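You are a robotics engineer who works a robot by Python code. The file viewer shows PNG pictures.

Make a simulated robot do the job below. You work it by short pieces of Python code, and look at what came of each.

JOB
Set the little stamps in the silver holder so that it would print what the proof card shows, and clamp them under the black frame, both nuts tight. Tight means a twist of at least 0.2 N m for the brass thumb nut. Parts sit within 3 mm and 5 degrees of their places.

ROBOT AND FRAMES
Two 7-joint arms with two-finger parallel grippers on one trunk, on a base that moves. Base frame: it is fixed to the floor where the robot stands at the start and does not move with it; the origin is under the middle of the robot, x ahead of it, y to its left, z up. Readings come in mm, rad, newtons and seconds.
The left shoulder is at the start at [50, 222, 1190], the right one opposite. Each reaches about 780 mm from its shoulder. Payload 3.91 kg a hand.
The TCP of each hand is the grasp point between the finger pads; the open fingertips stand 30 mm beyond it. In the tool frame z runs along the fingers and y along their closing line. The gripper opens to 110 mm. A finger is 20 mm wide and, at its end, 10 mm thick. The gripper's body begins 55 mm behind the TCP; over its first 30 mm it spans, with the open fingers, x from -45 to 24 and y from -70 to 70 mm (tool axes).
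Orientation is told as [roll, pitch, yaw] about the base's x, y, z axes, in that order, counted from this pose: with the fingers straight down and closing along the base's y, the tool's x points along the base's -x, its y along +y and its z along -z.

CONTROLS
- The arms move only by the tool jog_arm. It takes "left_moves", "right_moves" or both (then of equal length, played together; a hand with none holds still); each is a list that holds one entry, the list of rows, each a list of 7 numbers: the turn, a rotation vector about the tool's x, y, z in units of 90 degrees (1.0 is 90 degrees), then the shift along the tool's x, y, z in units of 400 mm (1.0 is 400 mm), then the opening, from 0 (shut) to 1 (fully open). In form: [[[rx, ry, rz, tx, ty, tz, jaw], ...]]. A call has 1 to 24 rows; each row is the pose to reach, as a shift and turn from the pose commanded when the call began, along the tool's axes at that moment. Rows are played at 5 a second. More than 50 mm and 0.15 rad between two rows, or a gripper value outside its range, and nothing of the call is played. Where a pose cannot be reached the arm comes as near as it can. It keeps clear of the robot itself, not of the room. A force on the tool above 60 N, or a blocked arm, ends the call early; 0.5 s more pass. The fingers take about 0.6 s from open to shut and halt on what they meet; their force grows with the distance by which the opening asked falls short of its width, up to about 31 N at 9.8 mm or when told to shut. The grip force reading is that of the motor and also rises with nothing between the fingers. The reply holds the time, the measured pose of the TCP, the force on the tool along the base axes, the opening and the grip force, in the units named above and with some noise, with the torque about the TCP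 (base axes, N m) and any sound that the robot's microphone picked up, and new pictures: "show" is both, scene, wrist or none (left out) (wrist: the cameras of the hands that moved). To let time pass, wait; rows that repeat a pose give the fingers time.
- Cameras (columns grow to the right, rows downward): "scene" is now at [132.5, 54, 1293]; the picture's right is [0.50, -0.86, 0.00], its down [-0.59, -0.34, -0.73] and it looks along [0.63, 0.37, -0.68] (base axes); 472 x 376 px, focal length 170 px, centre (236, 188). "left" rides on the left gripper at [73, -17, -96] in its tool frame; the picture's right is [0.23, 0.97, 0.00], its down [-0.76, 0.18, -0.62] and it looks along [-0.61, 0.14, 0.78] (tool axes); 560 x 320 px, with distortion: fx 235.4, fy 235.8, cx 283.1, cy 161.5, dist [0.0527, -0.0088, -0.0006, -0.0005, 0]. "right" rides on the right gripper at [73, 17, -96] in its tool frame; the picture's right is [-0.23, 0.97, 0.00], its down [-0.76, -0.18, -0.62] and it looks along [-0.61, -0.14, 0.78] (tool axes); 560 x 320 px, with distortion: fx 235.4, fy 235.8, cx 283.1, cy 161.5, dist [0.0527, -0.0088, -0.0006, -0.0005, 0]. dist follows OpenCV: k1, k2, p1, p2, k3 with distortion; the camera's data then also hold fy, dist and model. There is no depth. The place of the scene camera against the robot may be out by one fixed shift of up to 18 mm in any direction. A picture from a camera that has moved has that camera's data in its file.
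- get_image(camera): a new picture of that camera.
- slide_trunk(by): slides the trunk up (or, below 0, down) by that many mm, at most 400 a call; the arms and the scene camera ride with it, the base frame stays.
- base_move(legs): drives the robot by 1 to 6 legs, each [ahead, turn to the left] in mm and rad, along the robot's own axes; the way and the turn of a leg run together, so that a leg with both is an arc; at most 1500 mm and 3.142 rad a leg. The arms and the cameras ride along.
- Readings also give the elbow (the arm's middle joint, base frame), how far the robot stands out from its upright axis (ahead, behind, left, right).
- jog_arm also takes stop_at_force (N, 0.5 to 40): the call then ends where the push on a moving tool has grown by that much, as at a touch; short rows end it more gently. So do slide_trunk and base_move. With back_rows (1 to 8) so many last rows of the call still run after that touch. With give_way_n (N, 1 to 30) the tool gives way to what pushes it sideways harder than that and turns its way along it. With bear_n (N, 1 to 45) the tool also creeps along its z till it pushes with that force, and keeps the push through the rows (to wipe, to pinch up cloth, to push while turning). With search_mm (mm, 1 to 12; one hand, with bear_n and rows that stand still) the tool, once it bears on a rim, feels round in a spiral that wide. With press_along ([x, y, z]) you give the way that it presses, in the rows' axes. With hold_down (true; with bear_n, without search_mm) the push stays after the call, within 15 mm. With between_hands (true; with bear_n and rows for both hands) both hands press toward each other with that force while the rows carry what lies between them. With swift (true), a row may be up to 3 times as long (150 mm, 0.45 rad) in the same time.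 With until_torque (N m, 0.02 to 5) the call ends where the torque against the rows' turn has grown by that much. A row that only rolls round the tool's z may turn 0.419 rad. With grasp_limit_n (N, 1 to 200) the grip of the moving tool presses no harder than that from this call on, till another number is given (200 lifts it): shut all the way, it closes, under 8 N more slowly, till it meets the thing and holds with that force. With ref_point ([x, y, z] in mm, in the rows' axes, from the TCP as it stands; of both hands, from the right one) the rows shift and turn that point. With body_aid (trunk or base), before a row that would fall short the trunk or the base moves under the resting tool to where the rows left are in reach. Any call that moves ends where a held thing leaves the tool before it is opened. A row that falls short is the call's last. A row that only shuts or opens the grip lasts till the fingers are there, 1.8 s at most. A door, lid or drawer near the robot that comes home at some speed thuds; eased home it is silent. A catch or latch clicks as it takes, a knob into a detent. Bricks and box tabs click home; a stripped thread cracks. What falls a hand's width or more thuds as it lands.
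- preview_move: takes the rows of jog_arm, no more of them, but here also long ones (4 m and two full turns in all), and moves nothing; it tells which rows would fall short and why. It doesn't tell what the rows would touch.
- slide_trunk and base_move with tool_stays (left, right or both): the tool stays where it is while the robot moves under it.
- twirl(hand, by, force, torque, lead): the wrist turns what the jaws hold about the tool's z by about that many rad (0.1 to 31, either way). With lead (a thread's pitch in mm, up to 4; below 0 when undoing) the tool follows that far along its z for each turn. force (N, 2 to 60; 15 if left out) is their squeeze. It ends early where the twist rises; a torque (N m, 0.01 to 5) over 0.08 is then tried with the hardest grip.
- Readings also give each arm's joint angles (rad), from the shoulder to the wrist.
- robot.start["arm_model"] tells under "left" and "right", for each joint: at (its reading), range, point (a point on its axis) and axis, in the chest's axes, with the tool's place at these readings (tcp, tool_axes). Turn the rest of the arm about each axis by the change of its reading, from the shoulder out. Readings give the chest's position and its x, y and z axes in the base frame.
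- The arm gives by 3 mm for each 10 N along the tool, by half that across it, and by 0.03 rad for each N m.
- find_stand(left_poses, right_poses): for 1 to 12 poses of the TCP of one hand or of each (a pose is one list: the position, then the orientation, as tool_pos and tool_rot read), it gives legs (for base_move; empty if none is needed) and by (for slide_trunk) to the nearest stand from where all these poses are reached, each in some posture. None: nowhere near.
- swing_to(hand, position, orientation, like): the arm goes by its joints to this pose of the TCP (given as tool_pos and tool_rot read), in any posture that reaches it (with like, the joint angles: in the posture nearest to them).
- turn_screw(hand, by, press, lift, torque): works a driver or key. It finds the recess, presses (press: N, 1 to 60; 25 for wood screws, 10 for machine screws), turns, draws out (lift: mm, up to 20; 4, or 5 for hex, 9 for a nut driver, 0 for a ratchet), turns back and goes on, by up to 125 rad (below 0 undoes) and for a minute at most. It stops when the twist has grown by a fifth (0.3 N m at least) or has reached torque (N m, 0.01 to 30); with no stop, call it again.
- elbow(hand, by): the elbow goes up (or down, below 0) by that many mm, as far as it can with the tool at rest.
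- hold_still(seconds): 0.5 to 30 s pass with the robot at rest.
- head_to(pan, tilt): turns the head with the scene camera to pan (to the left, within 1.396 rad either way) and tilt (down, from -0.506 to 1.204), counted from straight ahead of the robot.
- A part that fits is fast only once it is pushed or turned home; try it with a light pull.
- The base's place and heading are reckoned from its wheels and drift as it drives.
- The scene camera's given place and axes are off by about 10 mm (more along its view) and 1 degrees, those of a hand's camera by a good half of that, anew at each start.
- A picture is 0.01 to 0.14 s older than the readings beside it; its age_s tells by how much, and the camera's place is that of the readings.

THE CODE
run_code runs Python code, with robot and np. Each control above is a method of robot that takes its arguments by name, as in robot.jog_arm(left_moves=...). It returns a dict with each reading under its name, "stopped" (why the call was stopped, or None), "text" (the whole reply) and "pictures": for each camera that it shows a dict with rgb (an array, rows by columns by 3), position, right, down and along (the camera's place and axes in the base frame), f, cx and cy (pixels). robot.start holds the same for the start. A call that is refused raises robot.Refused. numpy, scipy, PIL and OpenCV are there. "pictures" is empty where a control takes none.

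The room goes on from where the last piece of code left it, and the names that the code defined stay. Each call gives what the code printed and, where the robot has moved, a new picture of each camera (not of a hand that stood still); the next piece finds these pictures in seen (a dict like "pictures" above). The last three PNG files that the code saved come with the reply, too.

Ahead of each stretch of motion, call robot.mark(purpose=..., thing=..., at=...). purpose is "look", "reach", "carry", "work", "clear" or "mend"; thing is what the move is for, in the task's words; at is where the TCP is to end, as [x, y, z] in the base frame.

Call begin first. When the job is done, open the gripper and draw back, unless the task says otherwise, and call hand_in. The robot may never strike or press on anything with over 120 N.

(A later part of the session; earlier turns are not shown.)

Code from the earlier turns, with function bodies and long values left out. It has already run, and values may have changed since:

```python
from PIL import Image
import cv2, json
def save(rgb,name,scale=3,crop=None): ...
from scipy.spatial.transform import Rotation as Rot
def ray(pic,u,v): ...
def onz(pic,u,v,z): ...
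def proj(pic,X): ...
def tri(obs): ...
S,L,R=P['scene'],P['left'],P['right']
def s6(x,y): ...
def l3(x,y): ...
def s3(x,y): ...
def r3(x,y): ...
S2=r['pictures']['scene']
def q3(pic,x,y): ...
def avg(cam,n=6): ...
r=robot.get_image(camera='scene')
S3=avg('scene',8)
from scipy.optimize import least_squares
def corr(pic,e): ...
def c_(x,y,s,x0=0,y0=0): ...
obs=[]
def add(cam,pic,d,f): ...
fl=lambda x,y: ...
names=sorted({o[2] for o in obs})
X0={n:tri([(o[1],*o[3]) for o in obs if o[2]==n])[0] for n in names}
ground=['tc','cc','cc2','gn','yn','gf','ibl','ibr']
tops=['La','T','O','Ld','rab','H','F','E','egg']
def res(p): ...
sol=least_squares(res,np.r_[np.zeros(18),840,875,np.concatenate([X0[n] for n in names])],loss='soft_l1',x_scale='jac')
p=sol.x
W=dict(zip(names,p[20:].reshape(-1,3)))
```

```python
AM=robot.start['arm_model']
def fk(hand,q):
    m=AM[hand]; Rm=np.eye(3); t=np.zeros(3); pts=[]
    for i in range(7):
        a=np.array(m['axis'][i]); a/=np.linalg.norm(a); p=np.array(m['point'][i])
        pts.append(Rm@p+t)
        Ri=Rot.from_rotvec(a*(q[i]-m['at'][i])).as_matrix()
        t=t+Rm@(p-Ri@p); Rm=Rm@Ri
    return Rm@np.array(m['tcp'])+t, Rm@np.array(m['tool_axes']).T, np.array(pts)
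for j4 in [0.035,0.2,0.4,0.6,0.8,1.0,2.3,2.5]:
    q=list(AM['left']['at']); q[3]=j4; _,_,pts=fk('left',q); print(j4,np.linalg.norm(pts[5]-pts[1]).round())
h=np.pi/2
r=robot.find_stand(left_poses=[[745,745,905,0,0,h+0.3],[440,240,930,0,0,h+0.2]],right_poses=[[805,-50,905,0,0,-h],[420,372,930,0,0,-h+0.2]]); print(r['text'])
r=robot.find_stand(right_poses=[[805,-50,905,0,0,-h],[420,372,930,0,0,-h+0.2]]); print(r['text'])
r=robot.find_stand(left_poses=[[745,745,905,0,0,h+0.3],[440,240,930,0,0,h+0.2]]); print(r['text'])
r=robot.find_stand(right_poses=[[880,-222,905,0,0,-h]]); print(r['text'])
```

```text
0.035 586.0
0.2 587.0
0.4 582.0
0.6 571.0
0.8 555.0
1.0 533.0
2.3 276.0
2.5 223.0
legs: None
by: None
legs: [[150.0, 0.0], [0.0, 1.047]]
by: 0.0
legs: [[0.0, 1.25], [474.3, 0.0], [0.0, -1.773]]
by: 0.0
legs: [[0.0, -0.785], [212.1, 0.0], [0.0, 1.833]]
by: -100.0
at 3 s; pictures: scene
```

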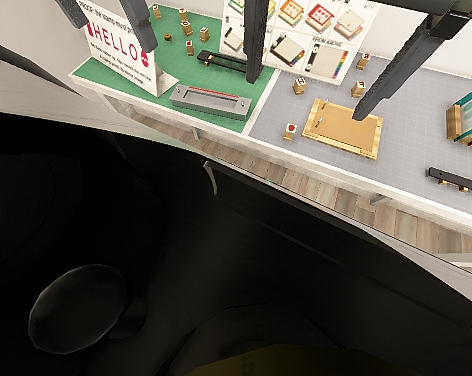

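```python
from scipy.spatial.transform import Slerp
R0=np.diag([-1.,1,-1])
def RM(rpy): return Rot.from_euler('xyz',rpy).as_matrix()@R0
def RPY(M): return Rot.from_matrix(M@R0).as_euler('xyz')
ST=dict(robot.start)
def upd(r):
    for k,v in r.items():
        if k!='pictures': ST[k]=v
    return r
def pose(h): return np.array(ST[h+'_tool_pos'],float),RM(ST[h+'_tool_rot'])
JAW={'left':1.0,'right':1.0}
def rep(h,r=None):
    print('t',ST['t'],h,'pos',ST[h+'_tool_pos'],'rot',ST[h+'_tool_rot'],'F',ST[h+'_contact_force'],'T',ST[h+'_torque'],'gap',ST[h+'_finger_gap'],'grip',ST[h+'_grip_force'],'q',ST[h+'_joint angles'],'elbow',ST[h+'_elbow'],'stop',ST['stopped'])
def path(h,wps,step=42,astep=0.135,rnd=30,ease=True,n=None):
    """wps: list of (pos, rpy or None, gap mm or None). Rounded corners, eased ends."""
    p0,M0=pose(h); Ps=[p0];Ms=[M0];Js=[JAW[h]]
    for p,rpy,g in wps:
        Ps.append(np.array(p,float)); Ms.append(Ms[-1] if rpy is None else RM(rpy)); Js.append(Js[-1] if g is None else g/110)
    Rs=Rot.from_matrix(np.array(Ms))
    c=[0]
    for i in range(1,len(Ps)):
        c.append(c[-1]+max(np.linalg.norm(Ps[i]-Ps[i-1])/step,(Rs[i-1].inv()*Rs[i]).magnitude()/astep,1e-3))
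    c=np.array(c); T=c[-1]; Ps=np.array(Ps)
    if n is None: n=int(np.ceil(T+(1.0 if ease and T>1 else 0)))
    w=np.ones(n)
    if ease and n>2: w[0]=0.55; w[-1]=0.45
    s=np.cumsum(w)/w.sum()*T; s[-1]=T
    sl=Slerp(c,Rs); rows=[]; pts=[]
    for x in s:
        hw=min(rnd/step,x,T-x); xs=np.linspace(x-hw,x+hw,11)
        p=np.array([np.interp(xs,c,Ps[:,k]).mean() for k in range(3)])
        M=sl(min(x,T)).as_matrix(); j=float(np.interp(x,c,Js))
        rows.append([*(Rot.from_matrix(M0.T@M).as_rotvec()/(np.pi/2)),*(M0.T@(p-p0)/400),min(1,max(0,j))]); pts.append(p)
    return [[float(v) for v in r] for r in rows]
def go(h,wps,step=42,astep=0.135,rnd=30,ease=True,hold=0,n=None,quiet=False,**kw):
    rows=path(h,wps,step,astep,rnd,ease,n); rows+= [rows[-1]]*hold
    r=upd(robot.jog_arm(**{h+'_moves':[rows]},**kw)); JAW[h]=rows[-1][6]
    if not quiet: rep(h)
    extra=[l for l in r['text'].split('\n') if not l.startswith(('t:','left_','right_','trunk','robot x','stands','chest','head'))]
    if extra: print(extra)
    return r
def pre(h,wps,**kw):
    rows=path(h,wps,**kw); print(len(rows),robot.preview_move(**{h+'_moves':[rows]})['text'])
PICS={}
def snap(h,name,n=4,scale=3):
    q=avg(h,n); 
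    if h!='scene': q['tp'],q['tM']=pose(h); q['gap']=ST[h+'_finger_gap']
    q['cam']=h; PICS[name]=q
    save(q['rgb'] if h=='scene' else q['rgb'][::-1,::-1],name+'.png',scale)
    return q
snap('right','r0'); snap('left','l0')
robot.mark(purpose="reach",thing="egg stamp",at=[428,58,900])
pre('right',[([400,30,1040],[0,0,-0.8],None),([428,58,980],[0,0,-1.45],70),([428,58,900],None,None)])
upd(robot.head_to(pan=-0.2,tilt=0.8))
r=go('right',[([400,30,1040],[0,0,-0.8],None)])
print(r['text'])
snap('right','r1');
```

```text
14 every row is in reach
t 6.7 right pos [400.2, 30.0, 1039.9] rot [-0.001, -0.005, -0.798] F [-0.2, -0.5, -0.2] T [-0.01, 0.0, 0.01] gap 110.2 grip 0.1 q [1.682, 0.166, -1.571, 1.614, -1.463, 1.588, -0.895] elbow [342.7, -252.0, 1222.2] stop None
["right joints allow a turn about the tool's z of: [4.538, -2.094]"]
t: 6.7
left_tool_pos: [257.5, 311.2, 1139.6]
left_tool_rot: [-0.002, 0.0, 0.0]
left_contact_force: [0.4, 0.4, -0.1]
left_torque: [-0.01, 0.0, -0.02]
left_finger_gap: 110.2
left_grip_force: 0.0
left_joint angles: [0.225, 1.887, 0.241, 2.34, -1.018, 1.672, -2.339]
left_elbow: [46.3, 503.9, 1288.3]
right_tool_pos: [400.2, 30.0, 1039.9]
right_tool_rot: [-0.001, -0.005, -0.798]
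right_contact_force: [-0.2, -0.5, -0.2]
right_torque: [-0.01, 0.0, 0.01]
right_finger_gap: 110.2
right_grip_force: 0.1
right_joint angles: [1.682, 0.166, -1.571, 1.614, -1.463, 1.588, -0.895]
right_elbow: [342.7, -252.0, 1222.2]
right joints allow a turn about the tool's z of: [4.538, -2.094]
trunk travel left (down, up): [-432.0, 50.0]
robot x, y, heading: [-6.2, -0.9, 0.002]
stands out: [458.0, 293.0, 576.0, 301.0]
chest position: [1.4, 0.6, 1189.6]
chest axes: [[1.0, 0.0, 0.0], [0.0, 1.0, 0.0], [0.0, 0.0, 1.0]]
head pan, tilt: [-0.201, 0.799]
at 7 s; pictures: scene, right, r0.png, l0.png, r1.png
```

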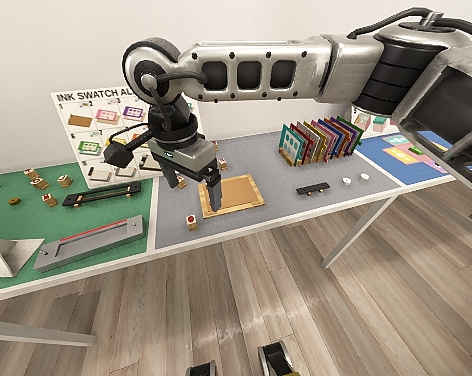

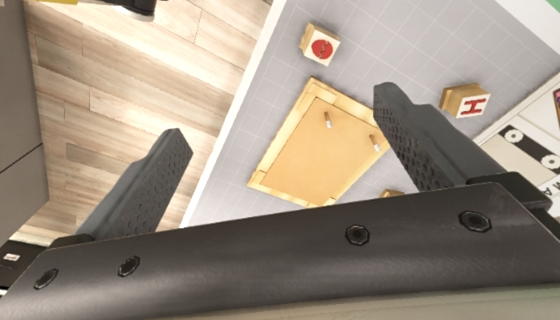

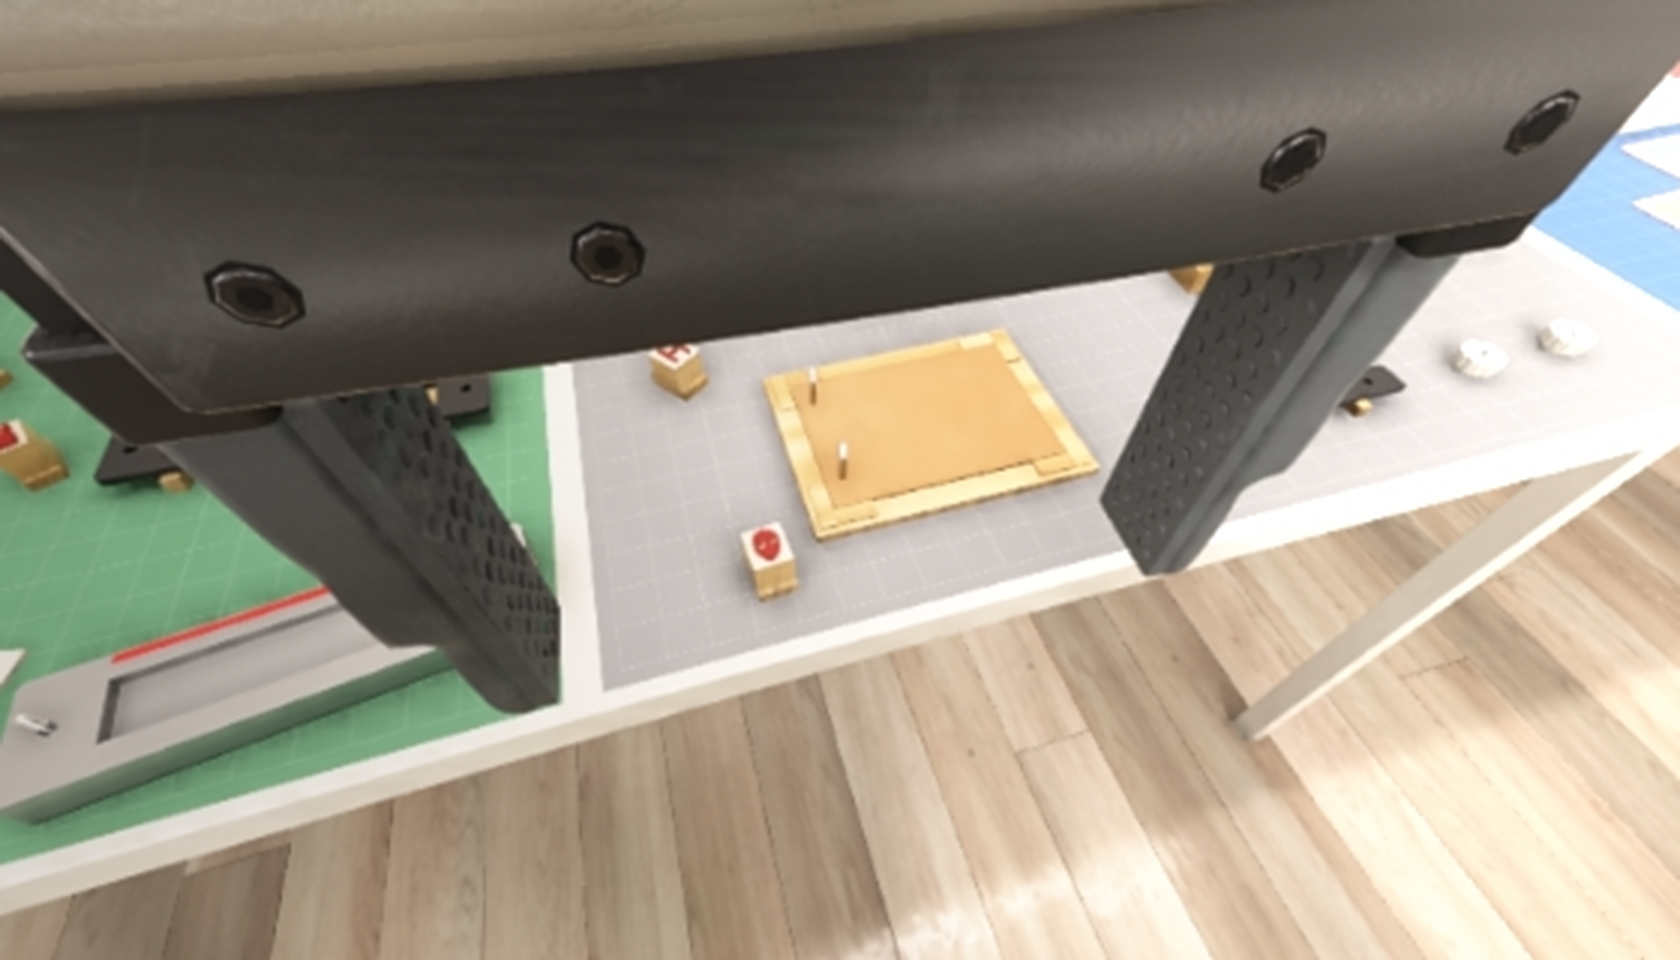

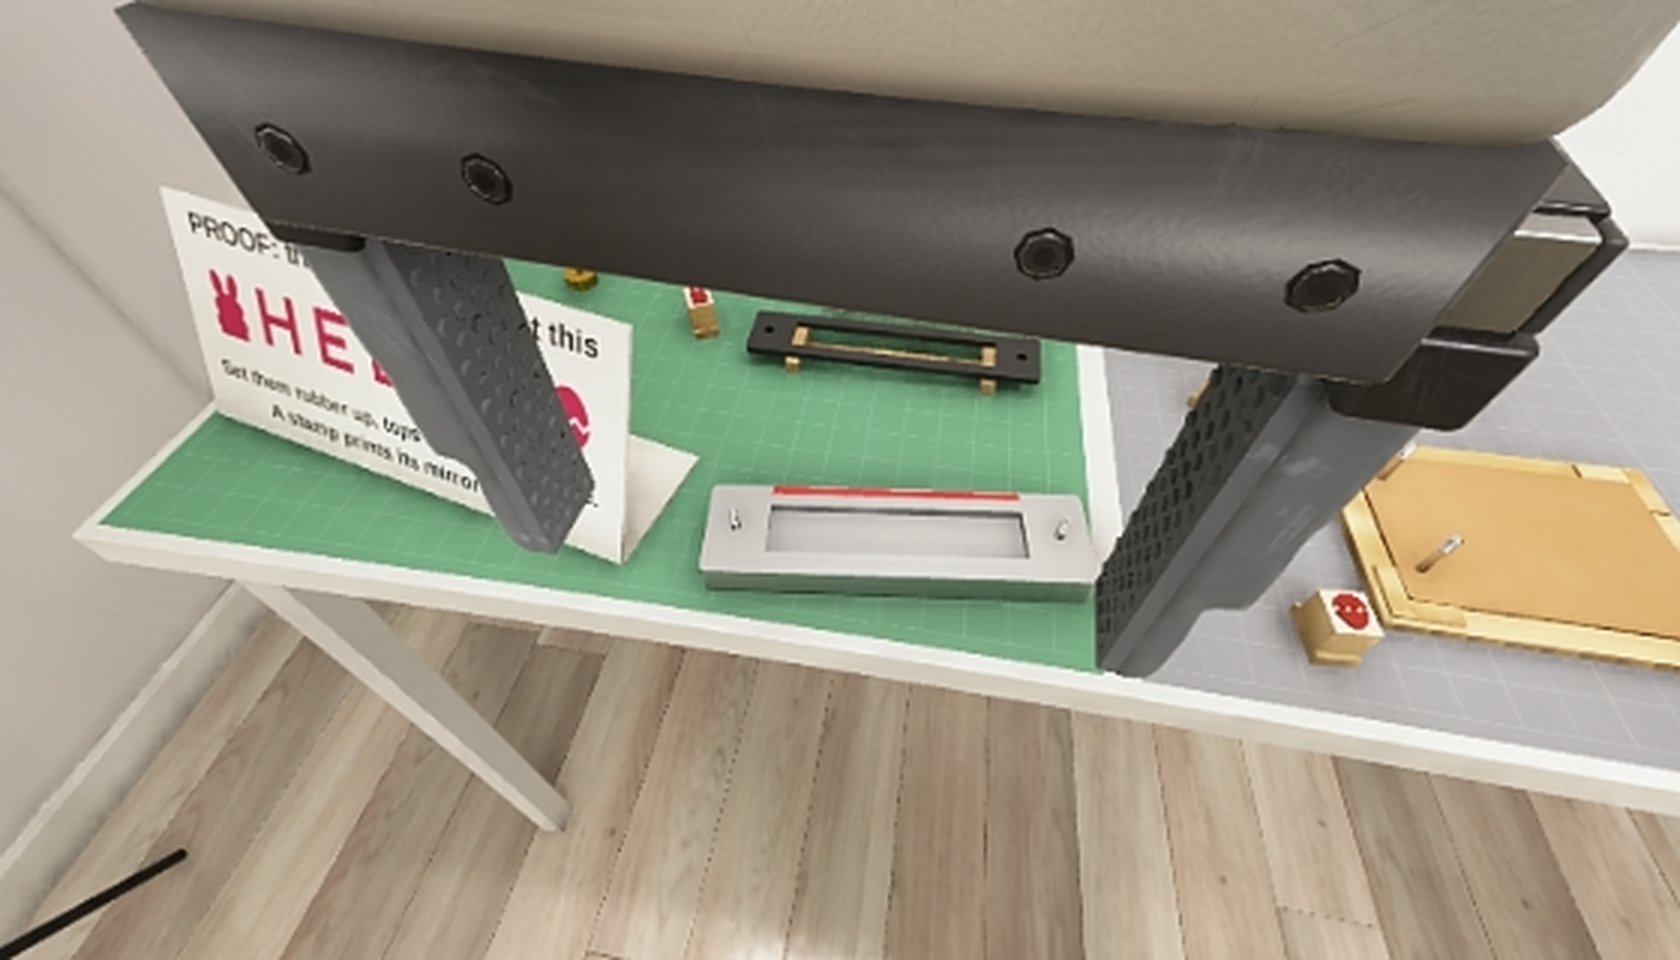

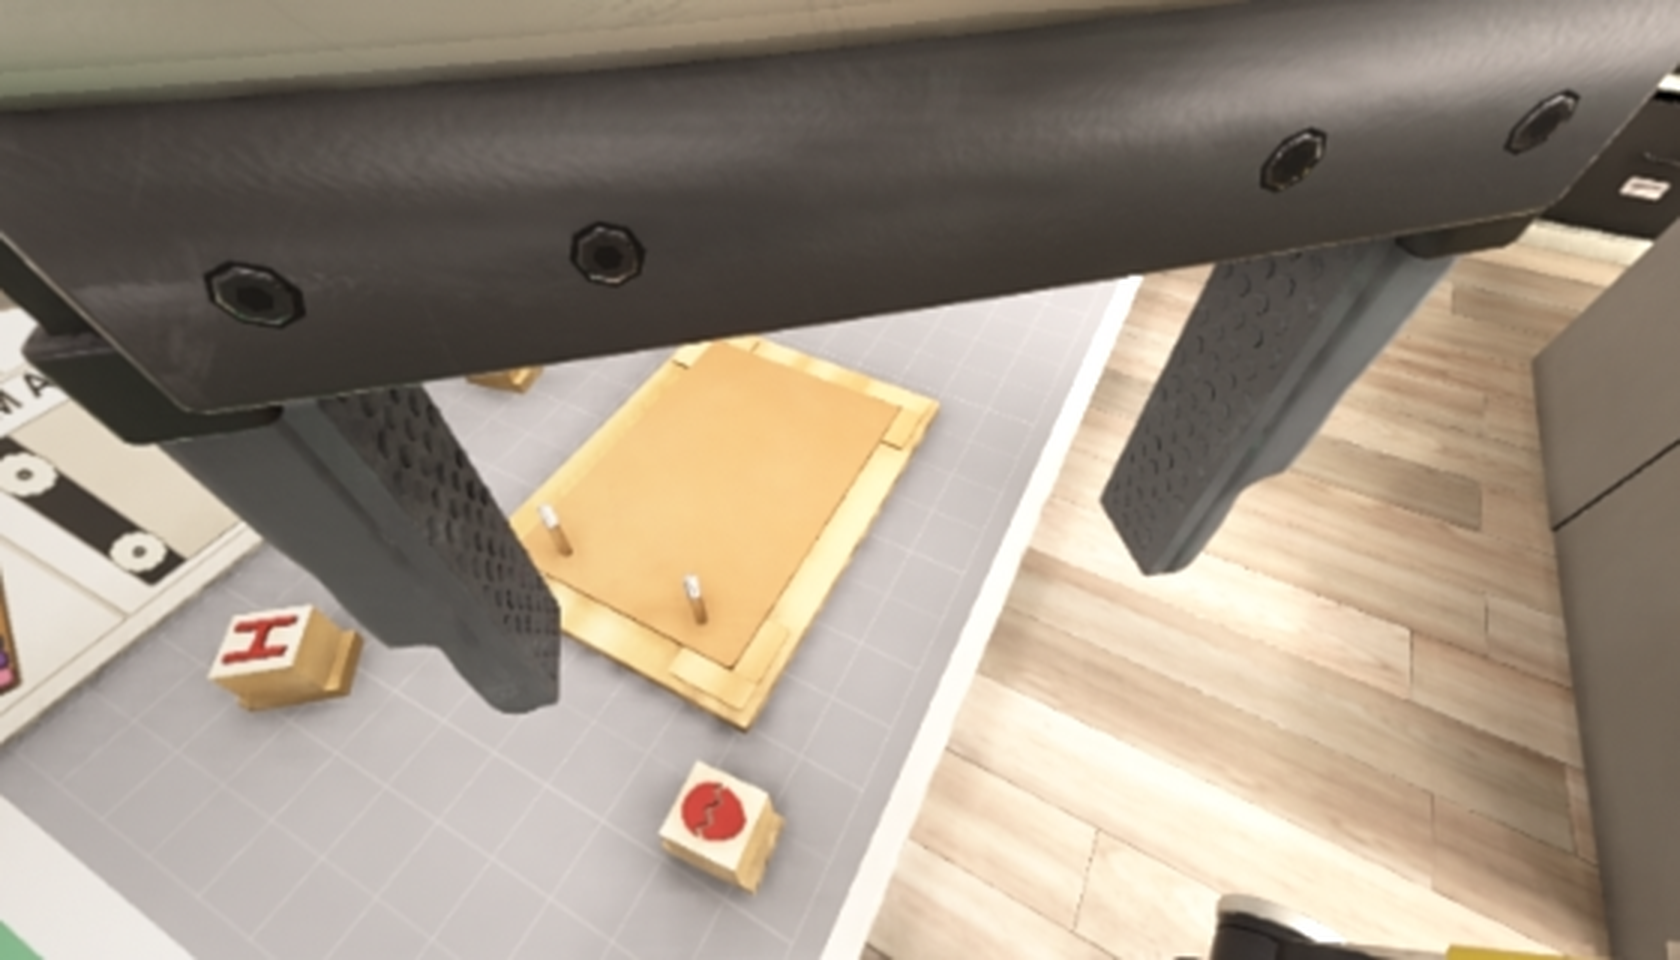

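```python
from PIL import ImageDraw
def zoom(pic,u,v,hw=40,hh=None,s=None,name=None,pts=None,lines=None,gain=1.0,gamma=1.0,tick=10):
    hh=hh or hw; s=s or int(min(1400/(2*hw),1000/(2*hh)))
    x0,y0=int(round(u-hw)),int(round(v-hh))
    a=(np.clip(pic['rgb']/255.*gain,0,1)**gamma*255).astype(np.uint8)
    im=Image.fromarray(a).crop((x0,y0,x0+2*hw,y0+2*hh)).resize((2*hw*s,2*hh*s),Image.BICUBIC)
    d=ImageDraw.Draw(im); f=lambda p:((p[0]-x0+.5)*s,(p[1]-y0+.5)*s)
    for x in range(x0,x0+2*hw):
        if x%tick==0: X=f((x,0))[0]; d.line([X,0,X,10],fill=(0,0,255)); d.text((X+2,10),str(x),fill=(0,0,255))
    for y in range(y0,y0+2*hh):
        if y%tick==0: Y=f((0,y))[1]; d.line([0,Y,10,Y],fill=(0,0,255)); d.text((12,Y-5),str(y),fill=(0,0,255))
    if pts is not None:
        for p in pts: X,Y=f(p); d.ellipse([X-3,Y-3,X+3,Y+3],outline=(0,120,255))
    if lines is not None:
        for l in lines: d.line([f(p) for p in l],fill=(0,160,255),width=1)
    if name: im.save(name); print(name,'x0,y0,s',x0,y0,s)
    return im
def side(ims,name):
    w=sum(i.width for i in ims); h=max(i.height for i in ims); o=Image.new('RGB',(w,h)); x=0
    for i in ims: o.paste(i,(x,0)); x+=i.width
    o.save(name)
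zoom(PICS['r1'],320,45,30,name='a.png')
zoom(PICS['r0'],303,135,20,name='b.png')
side([zoom(S3,144,58,15,s=25),zoom(PICS['l0'],368,180,15,s=25).rotate(180)],'c.png')
```

```text
a.png x0,y0,s 290 15 16
b.png x0,y0,s 283 115 25
at 7 s; pictures: a.png, b.png, c.png
```

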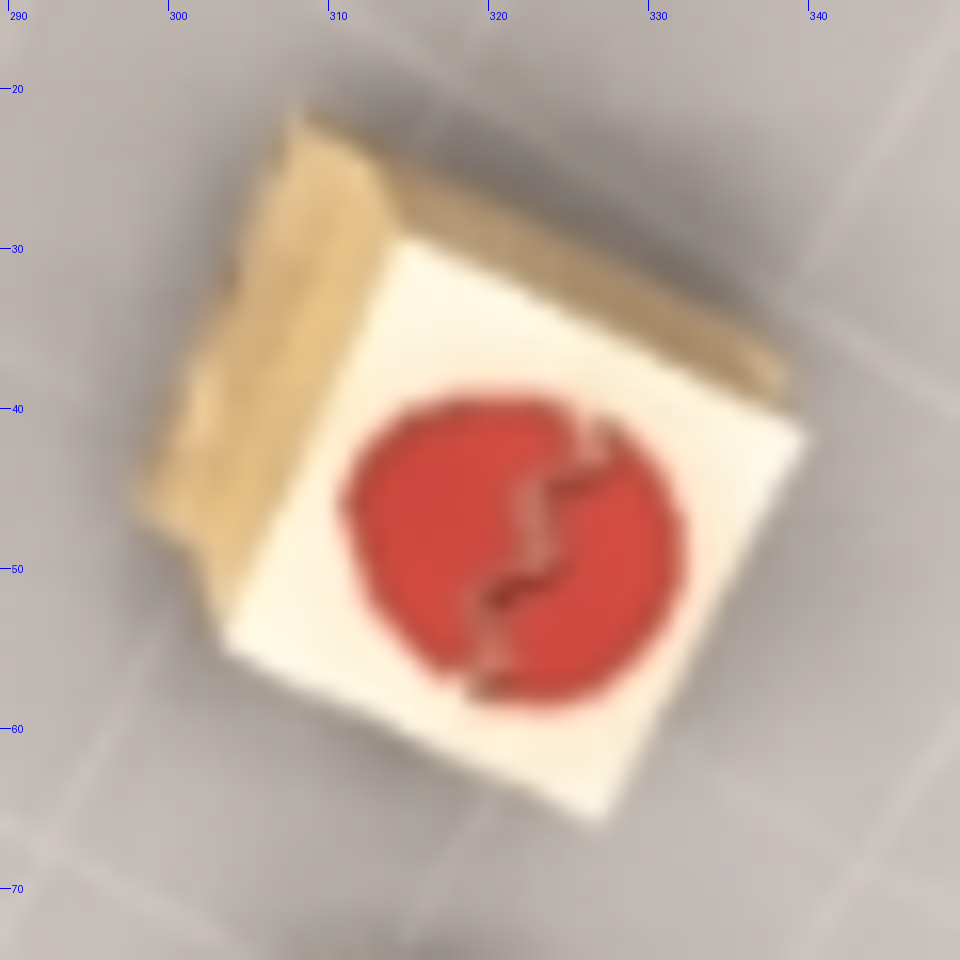

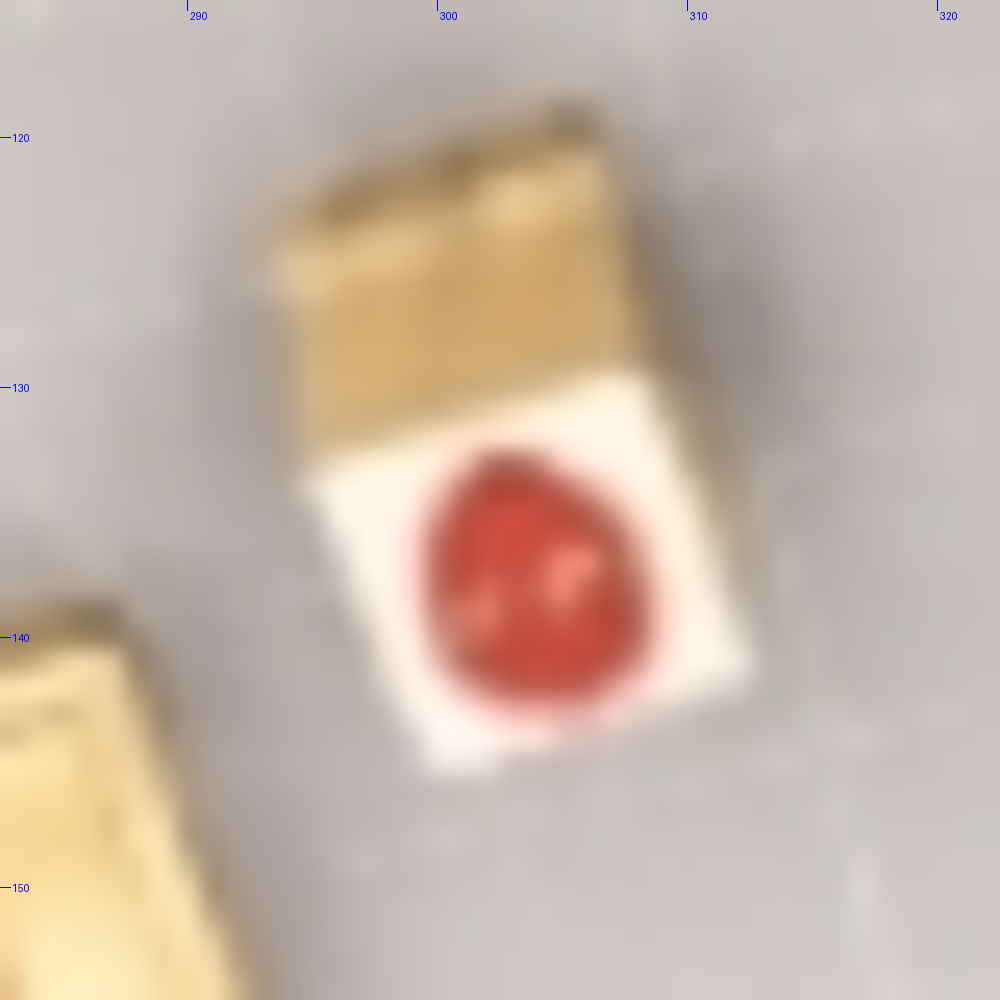

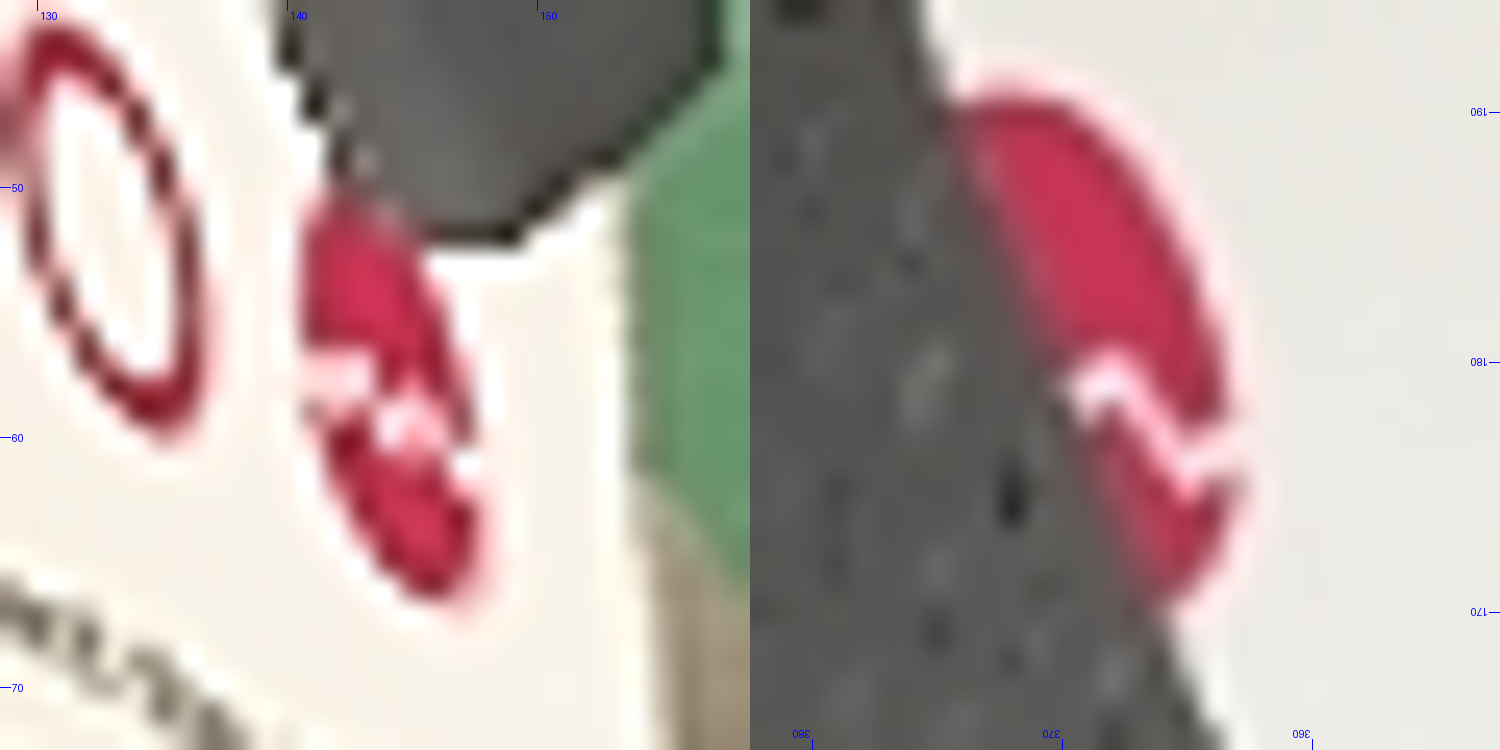

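```python
a=lambda x,y:c_(x,y,16,290,15); b=lambda x,y:c_(x,y,25,283,115)
eg1=[a(400,230),a(812,436),a(602,828),a(220,645)]
eg0=[b(642,368),b(756,678),b(432,786),b(303,482)]
for u0,u1 in zip(eg0,eg1): print(tri([(PICS['r0'],*u0),(PICS['r1'],*u1)]))
print('t1',tri([(PICS['r0'],*fl(818,538)),(PICS['r1'],*fl(746,728))]))
print('t4',tri([(PICS['r0'],*fl(1099,466)),(PICS['r1'],*fl(940,402))]))
for n in ['r0','r1','l0']:
    q=PICS[n]; print(q['tM'].T@(q['position']-q['tp']),(q['tM'].T@np.stack([q['right'],q['down'],q['along']],1)).T.round(4).tolist())
q=PICS['r1']
tips=[q['tp']+q['tM']@np.array([x,y,30]) for x in(-10,10) for y in(-55,55,-65,65)]
side([zoom(q,180,140,30,s=12,pts=proj(q,tips)),zoom(q,385,100,30,s=12,pts=proj(q,tips))],'a.png')
```

```text
(array([409.3,  69.2, 883.8]), [2.9, 2.9])
(array([437.8,  72.9, 880.8]), [2.9, 2.9])
(array([441.1,  48.8, 881. ]), [2.7, 2.7])
(array([413.5,  45.1, 882.1]), [2.9, 2.9])
t1 (array([440.1,  25.2, 854.9]), [2.6, 2.6])
t4 (array([ 450.5, -170.4,  859.8]), [1.2, 1.2])
[ 73.912  17.626 -93.826] [[-0.2258, 0.9741, -0.0013], [-0.7615, -0.1773, -0.6234], [-0.6075, -0.1398, 0.7819]]
[ 73.427  16.795 -94.585] [[-0.2267, 0.9739, -0.0001], [-0.7605, -0.1771, -0.6247], [-0.6085, -0.1416, 0.7808]]
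[ 72.4   -18.091 -95.264] [[0.2268, 0.9739, -0.0013], [-0.7629, 0.1768, -0.622], [-0.6055, 0.1421, 0.7831]]
at 7 s; pictures: a.png
```

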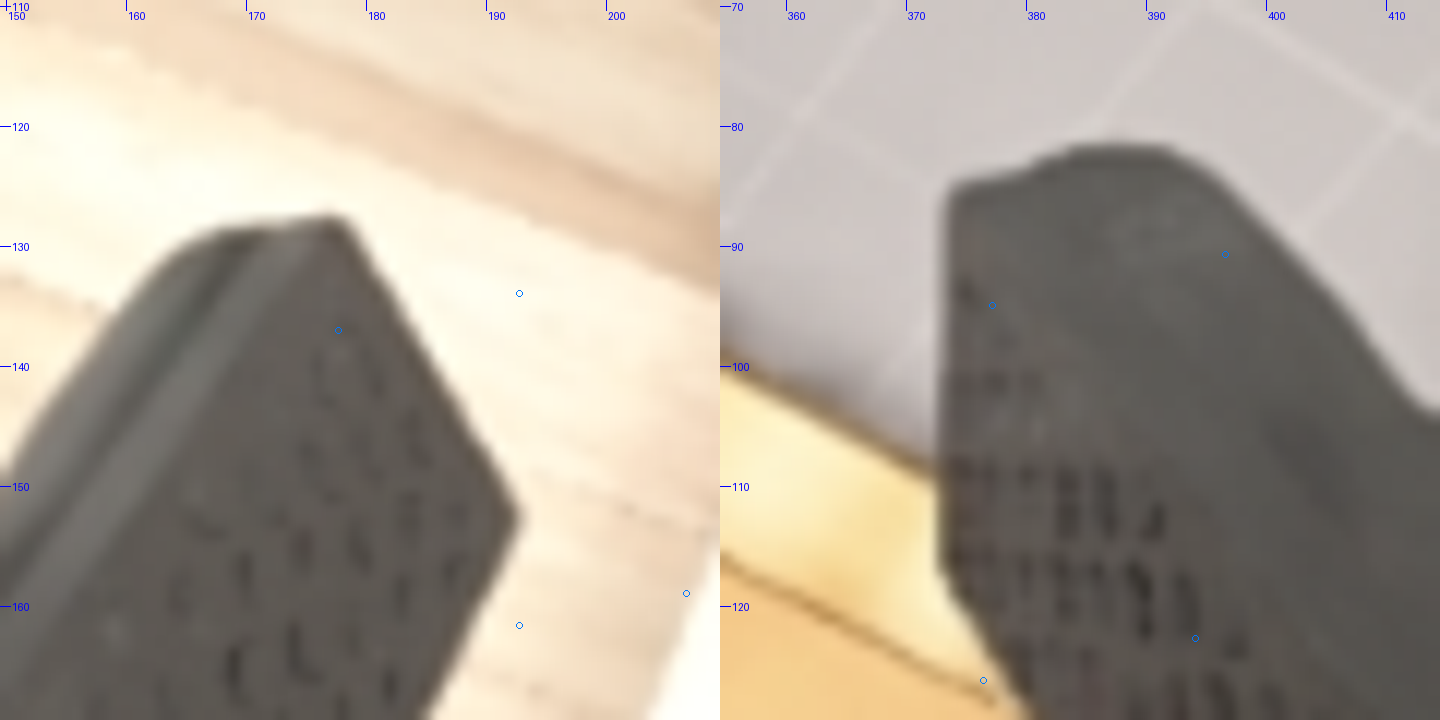

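```python
def nominal(h):
    s=1 if h=='right' else -1
    Rc=np.array([[-0.2265*s,0.974,0],[-0.7615,-0.177*s,-0.6235],[-0.6073,-0.1412*s,0.7818]]).T
    U,_,Vt=np.linalg.svd(Rc); return np.array([73,17*s,-96.]),U@Vt
def toolcam(h):
    t,Rc=nominal(h); q={k:PICS['r0'][k] for k in ['f','fy','cx','cy','dist']}
    q['position']=t; q['right'],q['down'],q['along']=Rc.T; return q
FT={'right':[((10,-55.1,30),(178.2,127.3)),((-10,-55.1,30),(193,152.5)),((10,55.1,30),(373.4,85)),((-10,55.1,30),(372.7,117))]}
pairs=list(zip(eg0,eg1))+[(fl(818,538),fl(746,728)),(fl(1099,466),fl(940,402)),(fl(843,445),fl(691,579)),(fl(812,369),fl(545,510))]
def res(p):
    e=p[:6]; X=p[6:].reshape(-1,3); out=[]
    tc=corr(toolcam('right'),e)
    for x,uv in FT['right']: out+=list((proj(tc,x)[0]-uv)/1.0)
    for (u0,u1),x in zip(pairs,X):
        out+=list((proj(corr(PICS['r0'],e),x)[0]-u0)/.4)+list((proj(corr(PICS['r1'],e),x)[0]-u1)/.4)
    return np.r_[out,e[:3]/5,e[3:]/0.01]
X=[tri([(PICS['r0'],*u0),(PICS['r1'],*u1)])[0] for u0,u1 in pairs]
sol=least_squares(res,np.r_[np.zeros(6),np.ravel(X)],x_scale='jac'); print(sol.x[:6]); print(sol.x[6:].reshape(-1,3)); print(sol.fun.round(1))
CAL={'right':sol.x[:6].copy()}
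```

```text
[ 5.865  1.303  8.554 -0.008 -0.005 -0.001]
[[ 415.439   68.04   886.7  ]
 [ 442.477   71.679  885.256]
 [ 445.001   48.504  887.094]
 [ 419.013   44.903  886.425]
 [ 443.916   25.677  862.291]
 [ 453.821 -163.129  867.738]
 [ 483.172    0.472  898.668]
 [ 553.122    4.831  898.413]]
[-0.2 -0.8  1.1  0.8 -0.4 -0.9 -0.1  1.2 -0.2  0.1  0.  -0.1 -0.1  0.1
  0.  -0.1 -0.   0.   0.  -0.   0.3 -0.2 -0.1  0.2  0.1 -0.1 -0.   0.1
  0.  -0.   0.   0.  -0.5  0.5  0.  -0.4  0.1 -0.1  0.   0.1  1.2  0.3
  1.7 -0.8 -0.5 -0.1]
at 7 s; pictures: none, as the robot has not moved
```

```python
r=go('right',[([430.5,58.3,945],[0,0,-1.44],46)])
q=snap('right','r2');
print(q['tM'].T@(q['position']-q['tp']))
g=q['gap']/2
tips=[[x,y,30] for x in(-10,10) for y in(-g,g)]
zoom(q,280,110,80,60,name='a.png',pts=np.r_[proj(corr(toolcam('right'),CAL['right']),tips),proj(corr(q,CAL['right']),sol.x[6:18].reshape(-1,3))])
```

```text
t 8.4 right pos [428.4, 58.6, 943.8] rot [0.003, 0.0, -1.441] F [-0.2, 0.8, 0.3] T [0.0, 0.02, 0.02] gap 45.9 grip 0.1 q [1.522, 0.04, -1.698, 1.389, -1.597, 1.435, -0.347] elbow [349.5, -212.8, 1170.2] stop None
["right joints allow a turn about the tool's z of: [3.316, -2.618]"]
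[ 73.916  18.099 -93.946]
a.png x0,y0,s 200 50 8
at 8 s; pictures: scene, right, r2.png, a.png
```

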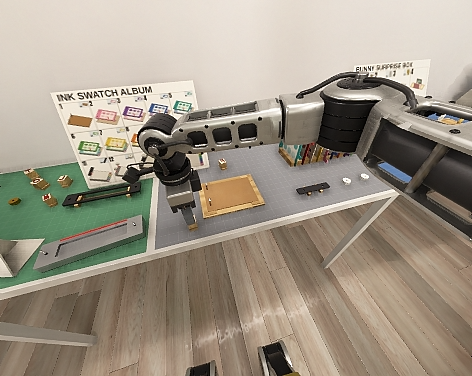

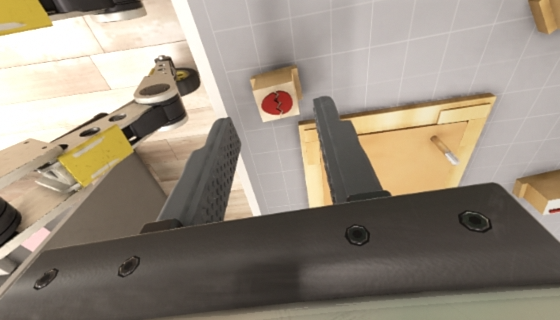

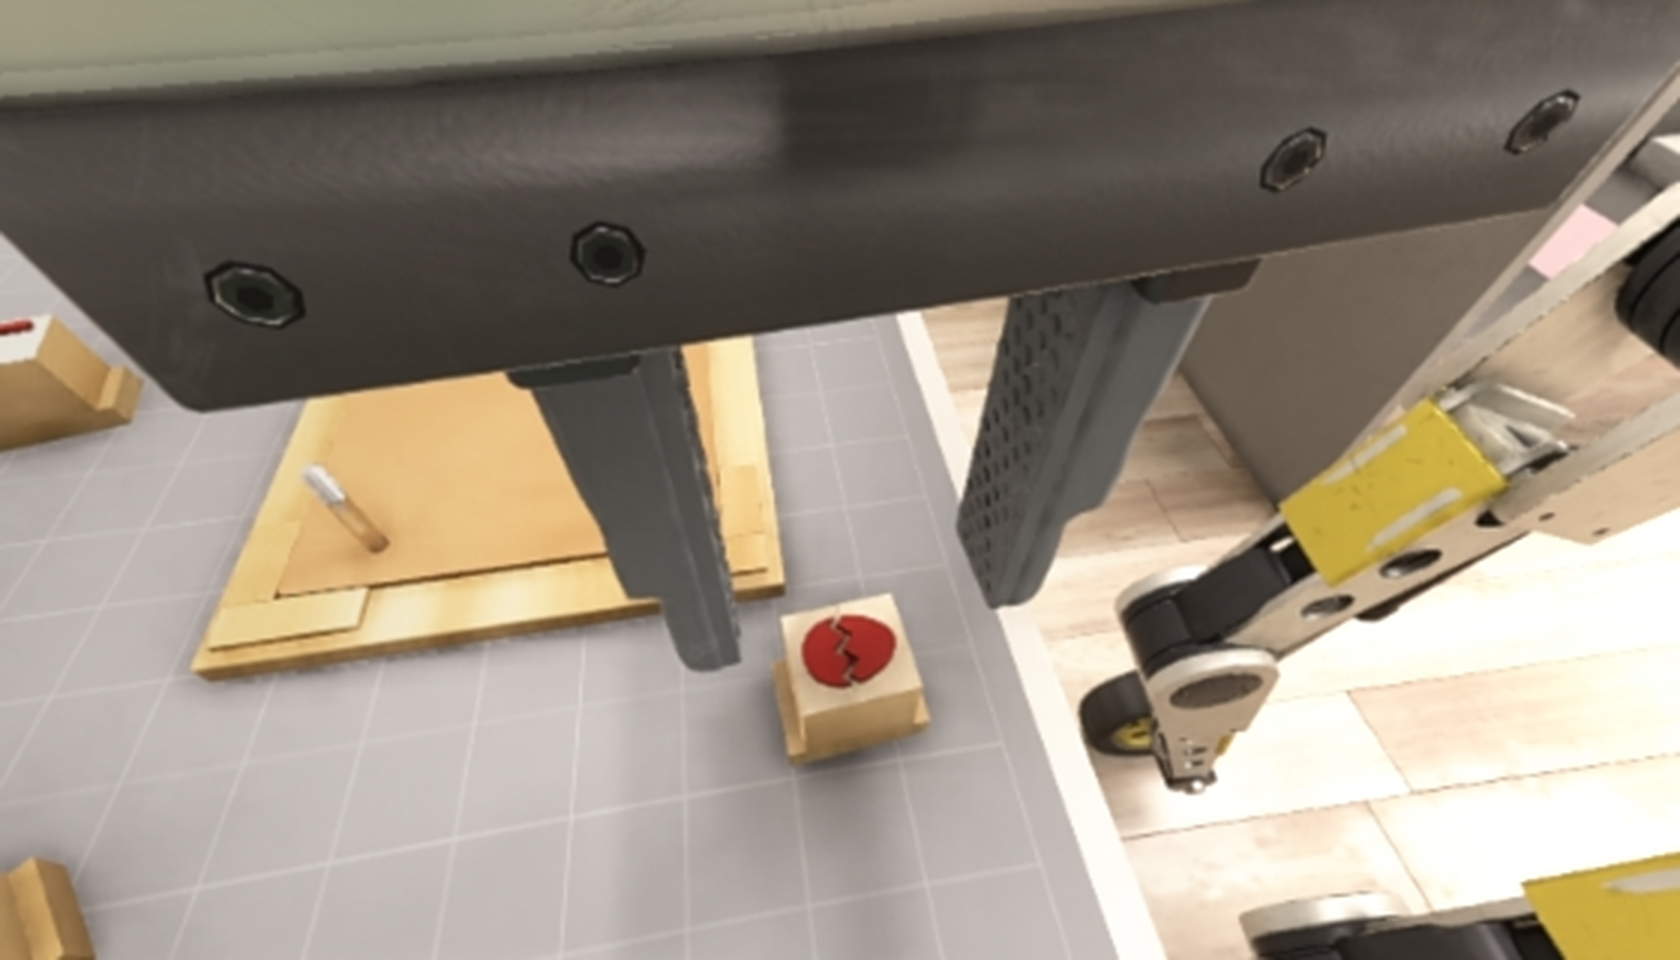

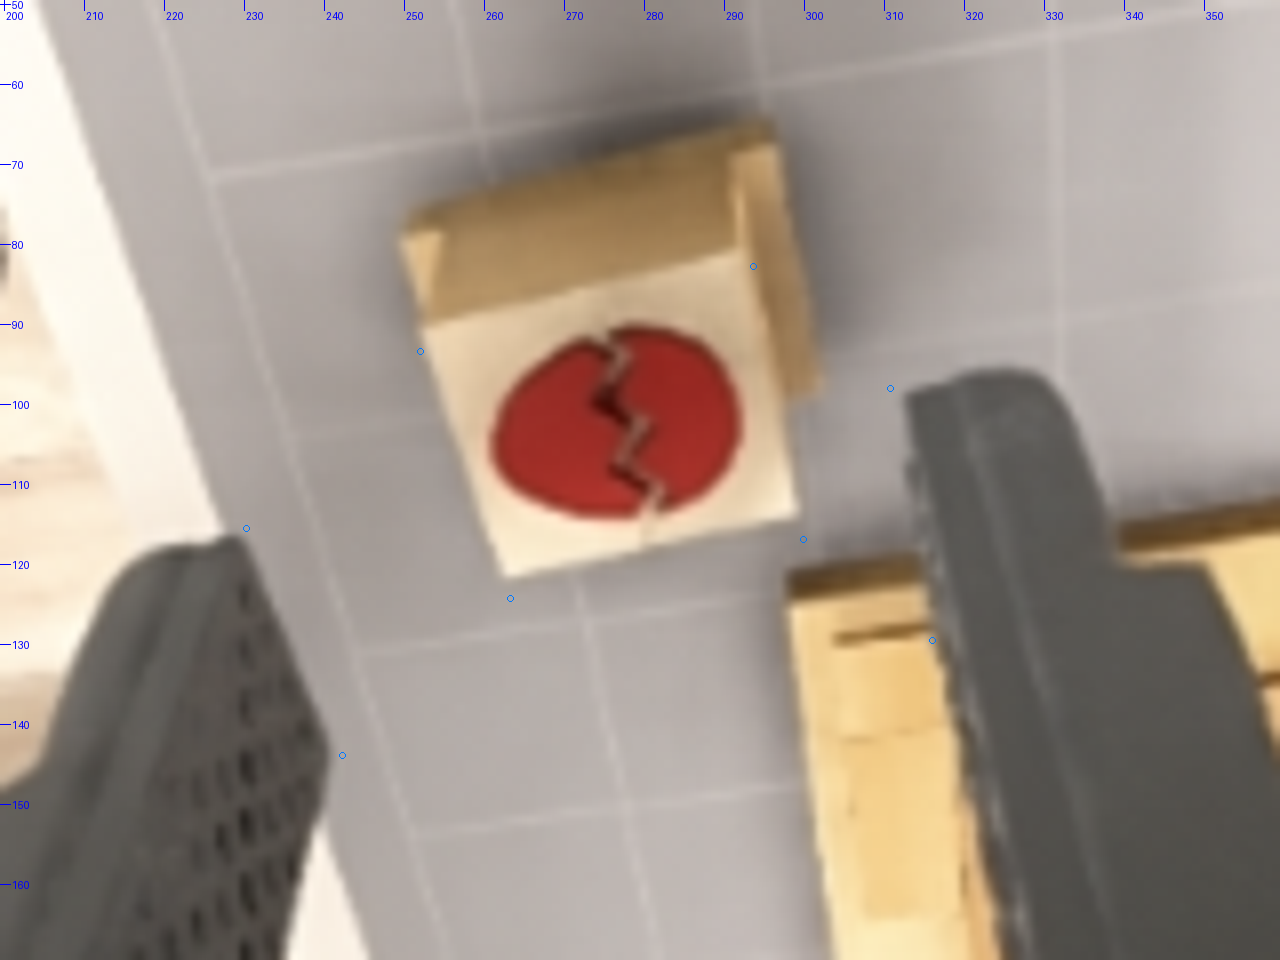

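```python
a=lambda x,y:c_(x,y,8,200,50)
eg2=[a(421,328),a(745,247),a(801,514),a(504,579)]
FT={'right':[((1,-1,110.2),(178.2,127.3)),((-1,-1,110.2),(193,152.5)),((1,1,110.2),(373.4,85)),((-1,1,110.2),(372.7,117)),((1,-1,45.9),a(241,532)),((-1,-1,45.9),a(331,750)),((1,1,45.9),a(904,393))]}
def viaT(q):
    t,Rc=nominal(q['cam']); p=dict(q); p['position']=q['tp']+q['tM']@t
    p['right'],p['down'],p['along']=(q['tM']@Rc).T; return p
OB=[]
for i in range(4): OB+=[('r0','e%d'%i,eg0[i]),('r1','e%d'%i,eg1[i]),('r2','e%d'%i,eg2[i])]
OB+=[('r0','t1',fl(818,538)),('r1','t1',fl(746,728)),('r2','t1',a(785,585)),('r0','t4',fl(1099,466)),('r1','t4',fl(940,402)),('r0','p1',fl(843,445)),('r1','p1',fl(691,579)),('r0','p2',fl(812,369)),('r1','p2',fl(545,510)),('r2','p2',fl(311,470)),('r0','t2',fl(764,376)),('r2','t2',fl(192,668))]
def fit0(useT):
    nm=sorted({o[1] for o in OB}); G=(lambda n:viaT(PICS[n])) if useT else (lambda n:PICS[n])
    def res(p):
        e=p[:6]; hw,dg,tz=p[6:9]; X=dict(zip(nm,p[9:].reshape(-1,3))); out=[]
        tc=corr(toolcam('right'),e)
        for (sx,sy,g),uv in FT['right']: out+=list((proj(tc,[sx*hw,sy*(g/2+dg),tz])[0]-uv)/(0.5 if useT else 2))
        C={n:corr(G(n),e) for n in ['r0','r1','r2']}
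        for n,k,uv in OB: out+=list((proj(C[n],X[k])[0]-uv)/.4)
        return np.r_[out,e[:3]/5,e[3:]/0.01,(hw-10)/1,dg/1.5,(tz-30)/1]
    X=[tri([(PICS[o[0]],*o[2]) for o in OB if o[1]==k])[0] for k in nm]
    sol=least_squares(res,np.r_[np.zeros(6),10,0,30,np.ravel(X)],x_scale='jac'); print(useT,sol.cost,sol.x[:9]); print(sol.x[9:].reshape(-1,3)[:4]); print(sol.fun.round(1))
    return sol
s0=fit0(False); s1=fit0(True)
CAL['right']=s1.x[:6].copy()
def ortho(pic,z,xr,yr,s=2):
    xs=np.arange(xr[1],xr[0],-1/s); ys=np.arange(yr[1],yr[0],-1/s)
    XX,YY=np.meshgrid(xs,ys,indexing='ij'); Pw=np.stack([XX.ravel(),YY.ravel(),np.full(XX.size,z)],1)
    uv=fproj(pic,Pw).reshape(*XX.shape,2).astype(np.float32)
    return cv2.remap(pic['rgb'],uv[...,0],uv[...,1],cv2.INTER_CUBIC)
def fproj(pic,X):
    X=np.atleast_2d(np.array(X,float))-pic['position']; z=X@pic['along']; z=np.where(z>1,z,1e-3)
    x=X@pic['right']/z; y=X@pic['down']/z; k1,k2,p1,p2,_=pic.get('dist',np.zeros(5)); r2=x*x+y*y; rr=np.minimum(r2,3)
    f=1+k1*rr+k2*rr*rr
    return np.stack([pic['cx']+pic['f']*(x*f+2*p1*x*y+p2*(r2+2*x*x)),pic['cy']+pic.get('fy',pic['f'])*(y*f+p1*(r2+2*y*y)+2*p2*x*y)],1)
proj=fproj
ims=[]
for n in ['r0','r1','r2']:
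    o=ortho(corr(viaT(PICS[n]),CAL['right']),856,(360,660),(-40,160),2.5).astype(float).mean(2)
    o=np.clip(128+(o-cv2.GaussianBlur(o,(0,0),8))*10,0,255).astype(np.uint8); ims.append(Image.fromarray(o))
side(ims,'a.png')
```

```text
False 15.390820708652898 [ 5.982  2.519  5.068 -0.005 -0.002 -0.004  9.697  1.349 29.86 ]
[[415.614  69.679 885.428]
 [442.576  73.601 885.017]
 [445.82   49.956 885.386]
 [419.002  46.359 885.899]]
[-0.2 -0.3 -0.  -0.1 -0.5  0.1 -0.4  0.3 -0.4  0.1 -0.4 -0.  -0.4 -0.
 -0.3 -0.   0.2  0.1 -0.1 -0.   0.1  0.4 -0.4 -0.3  0.2  0.  -0.2 -0.1
  0.1 -0.3  0.1  0.2  0.3 -0.1 -0.2 -0.1  0.2  0.1  0.2 -1.6  0.1 -2.
  1.4  1.7 -0.2  0.4 -0.  -0.3 -0.8  0.9  0.1 -0.7  0.   2.1  1.3  1.5
 -1.4 -0.8  0.1 -0.4  0.1  0.1  1.2  0.5  1.  -0.5 -0.2 -0.4 -0.3  0.9
 -0.1]
True 13.58132268392879 [ 4.11   2.348  5.289 -0.006  0.008 -0.002  9.65   1.329 29.878]
[[415.181  70.316 891.744]
 [441.31   74.391 892.182]
 [444.608  51.272 892.119]
 [418.559  47.489 891.944]]
[-0.2 -1.   0.3 -0.4 -0.2  0.8 -0.3  0.8 -0.1  0.4 -0.4 -0.2  0.5 -0.1
 -0.2  0.6 -0.2  0.2 -0.2 -0.4  0.2  1.  -0.8 -0.4  0.3 -0.1  0.3  0.2
 -0.5 -0.6  0.4  0.2  0.7  0.3 -0.7 -0.2  0.4  0.1  0.6 -1.  -0.6 -2.
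  1.6  1.4 -0.   0.1 -0.  -0.1 -0.5  0.6  0.  -0.5  0.7  1.3 -0.1  0.7
 -0.5 -0.5  0.1 -1.   0.2  0.2  0.8  0.5  1.1 -0.6  0.8 -0.2 -0.4  0.9
 -0.1]
at 8 s; pictures: a.png
```

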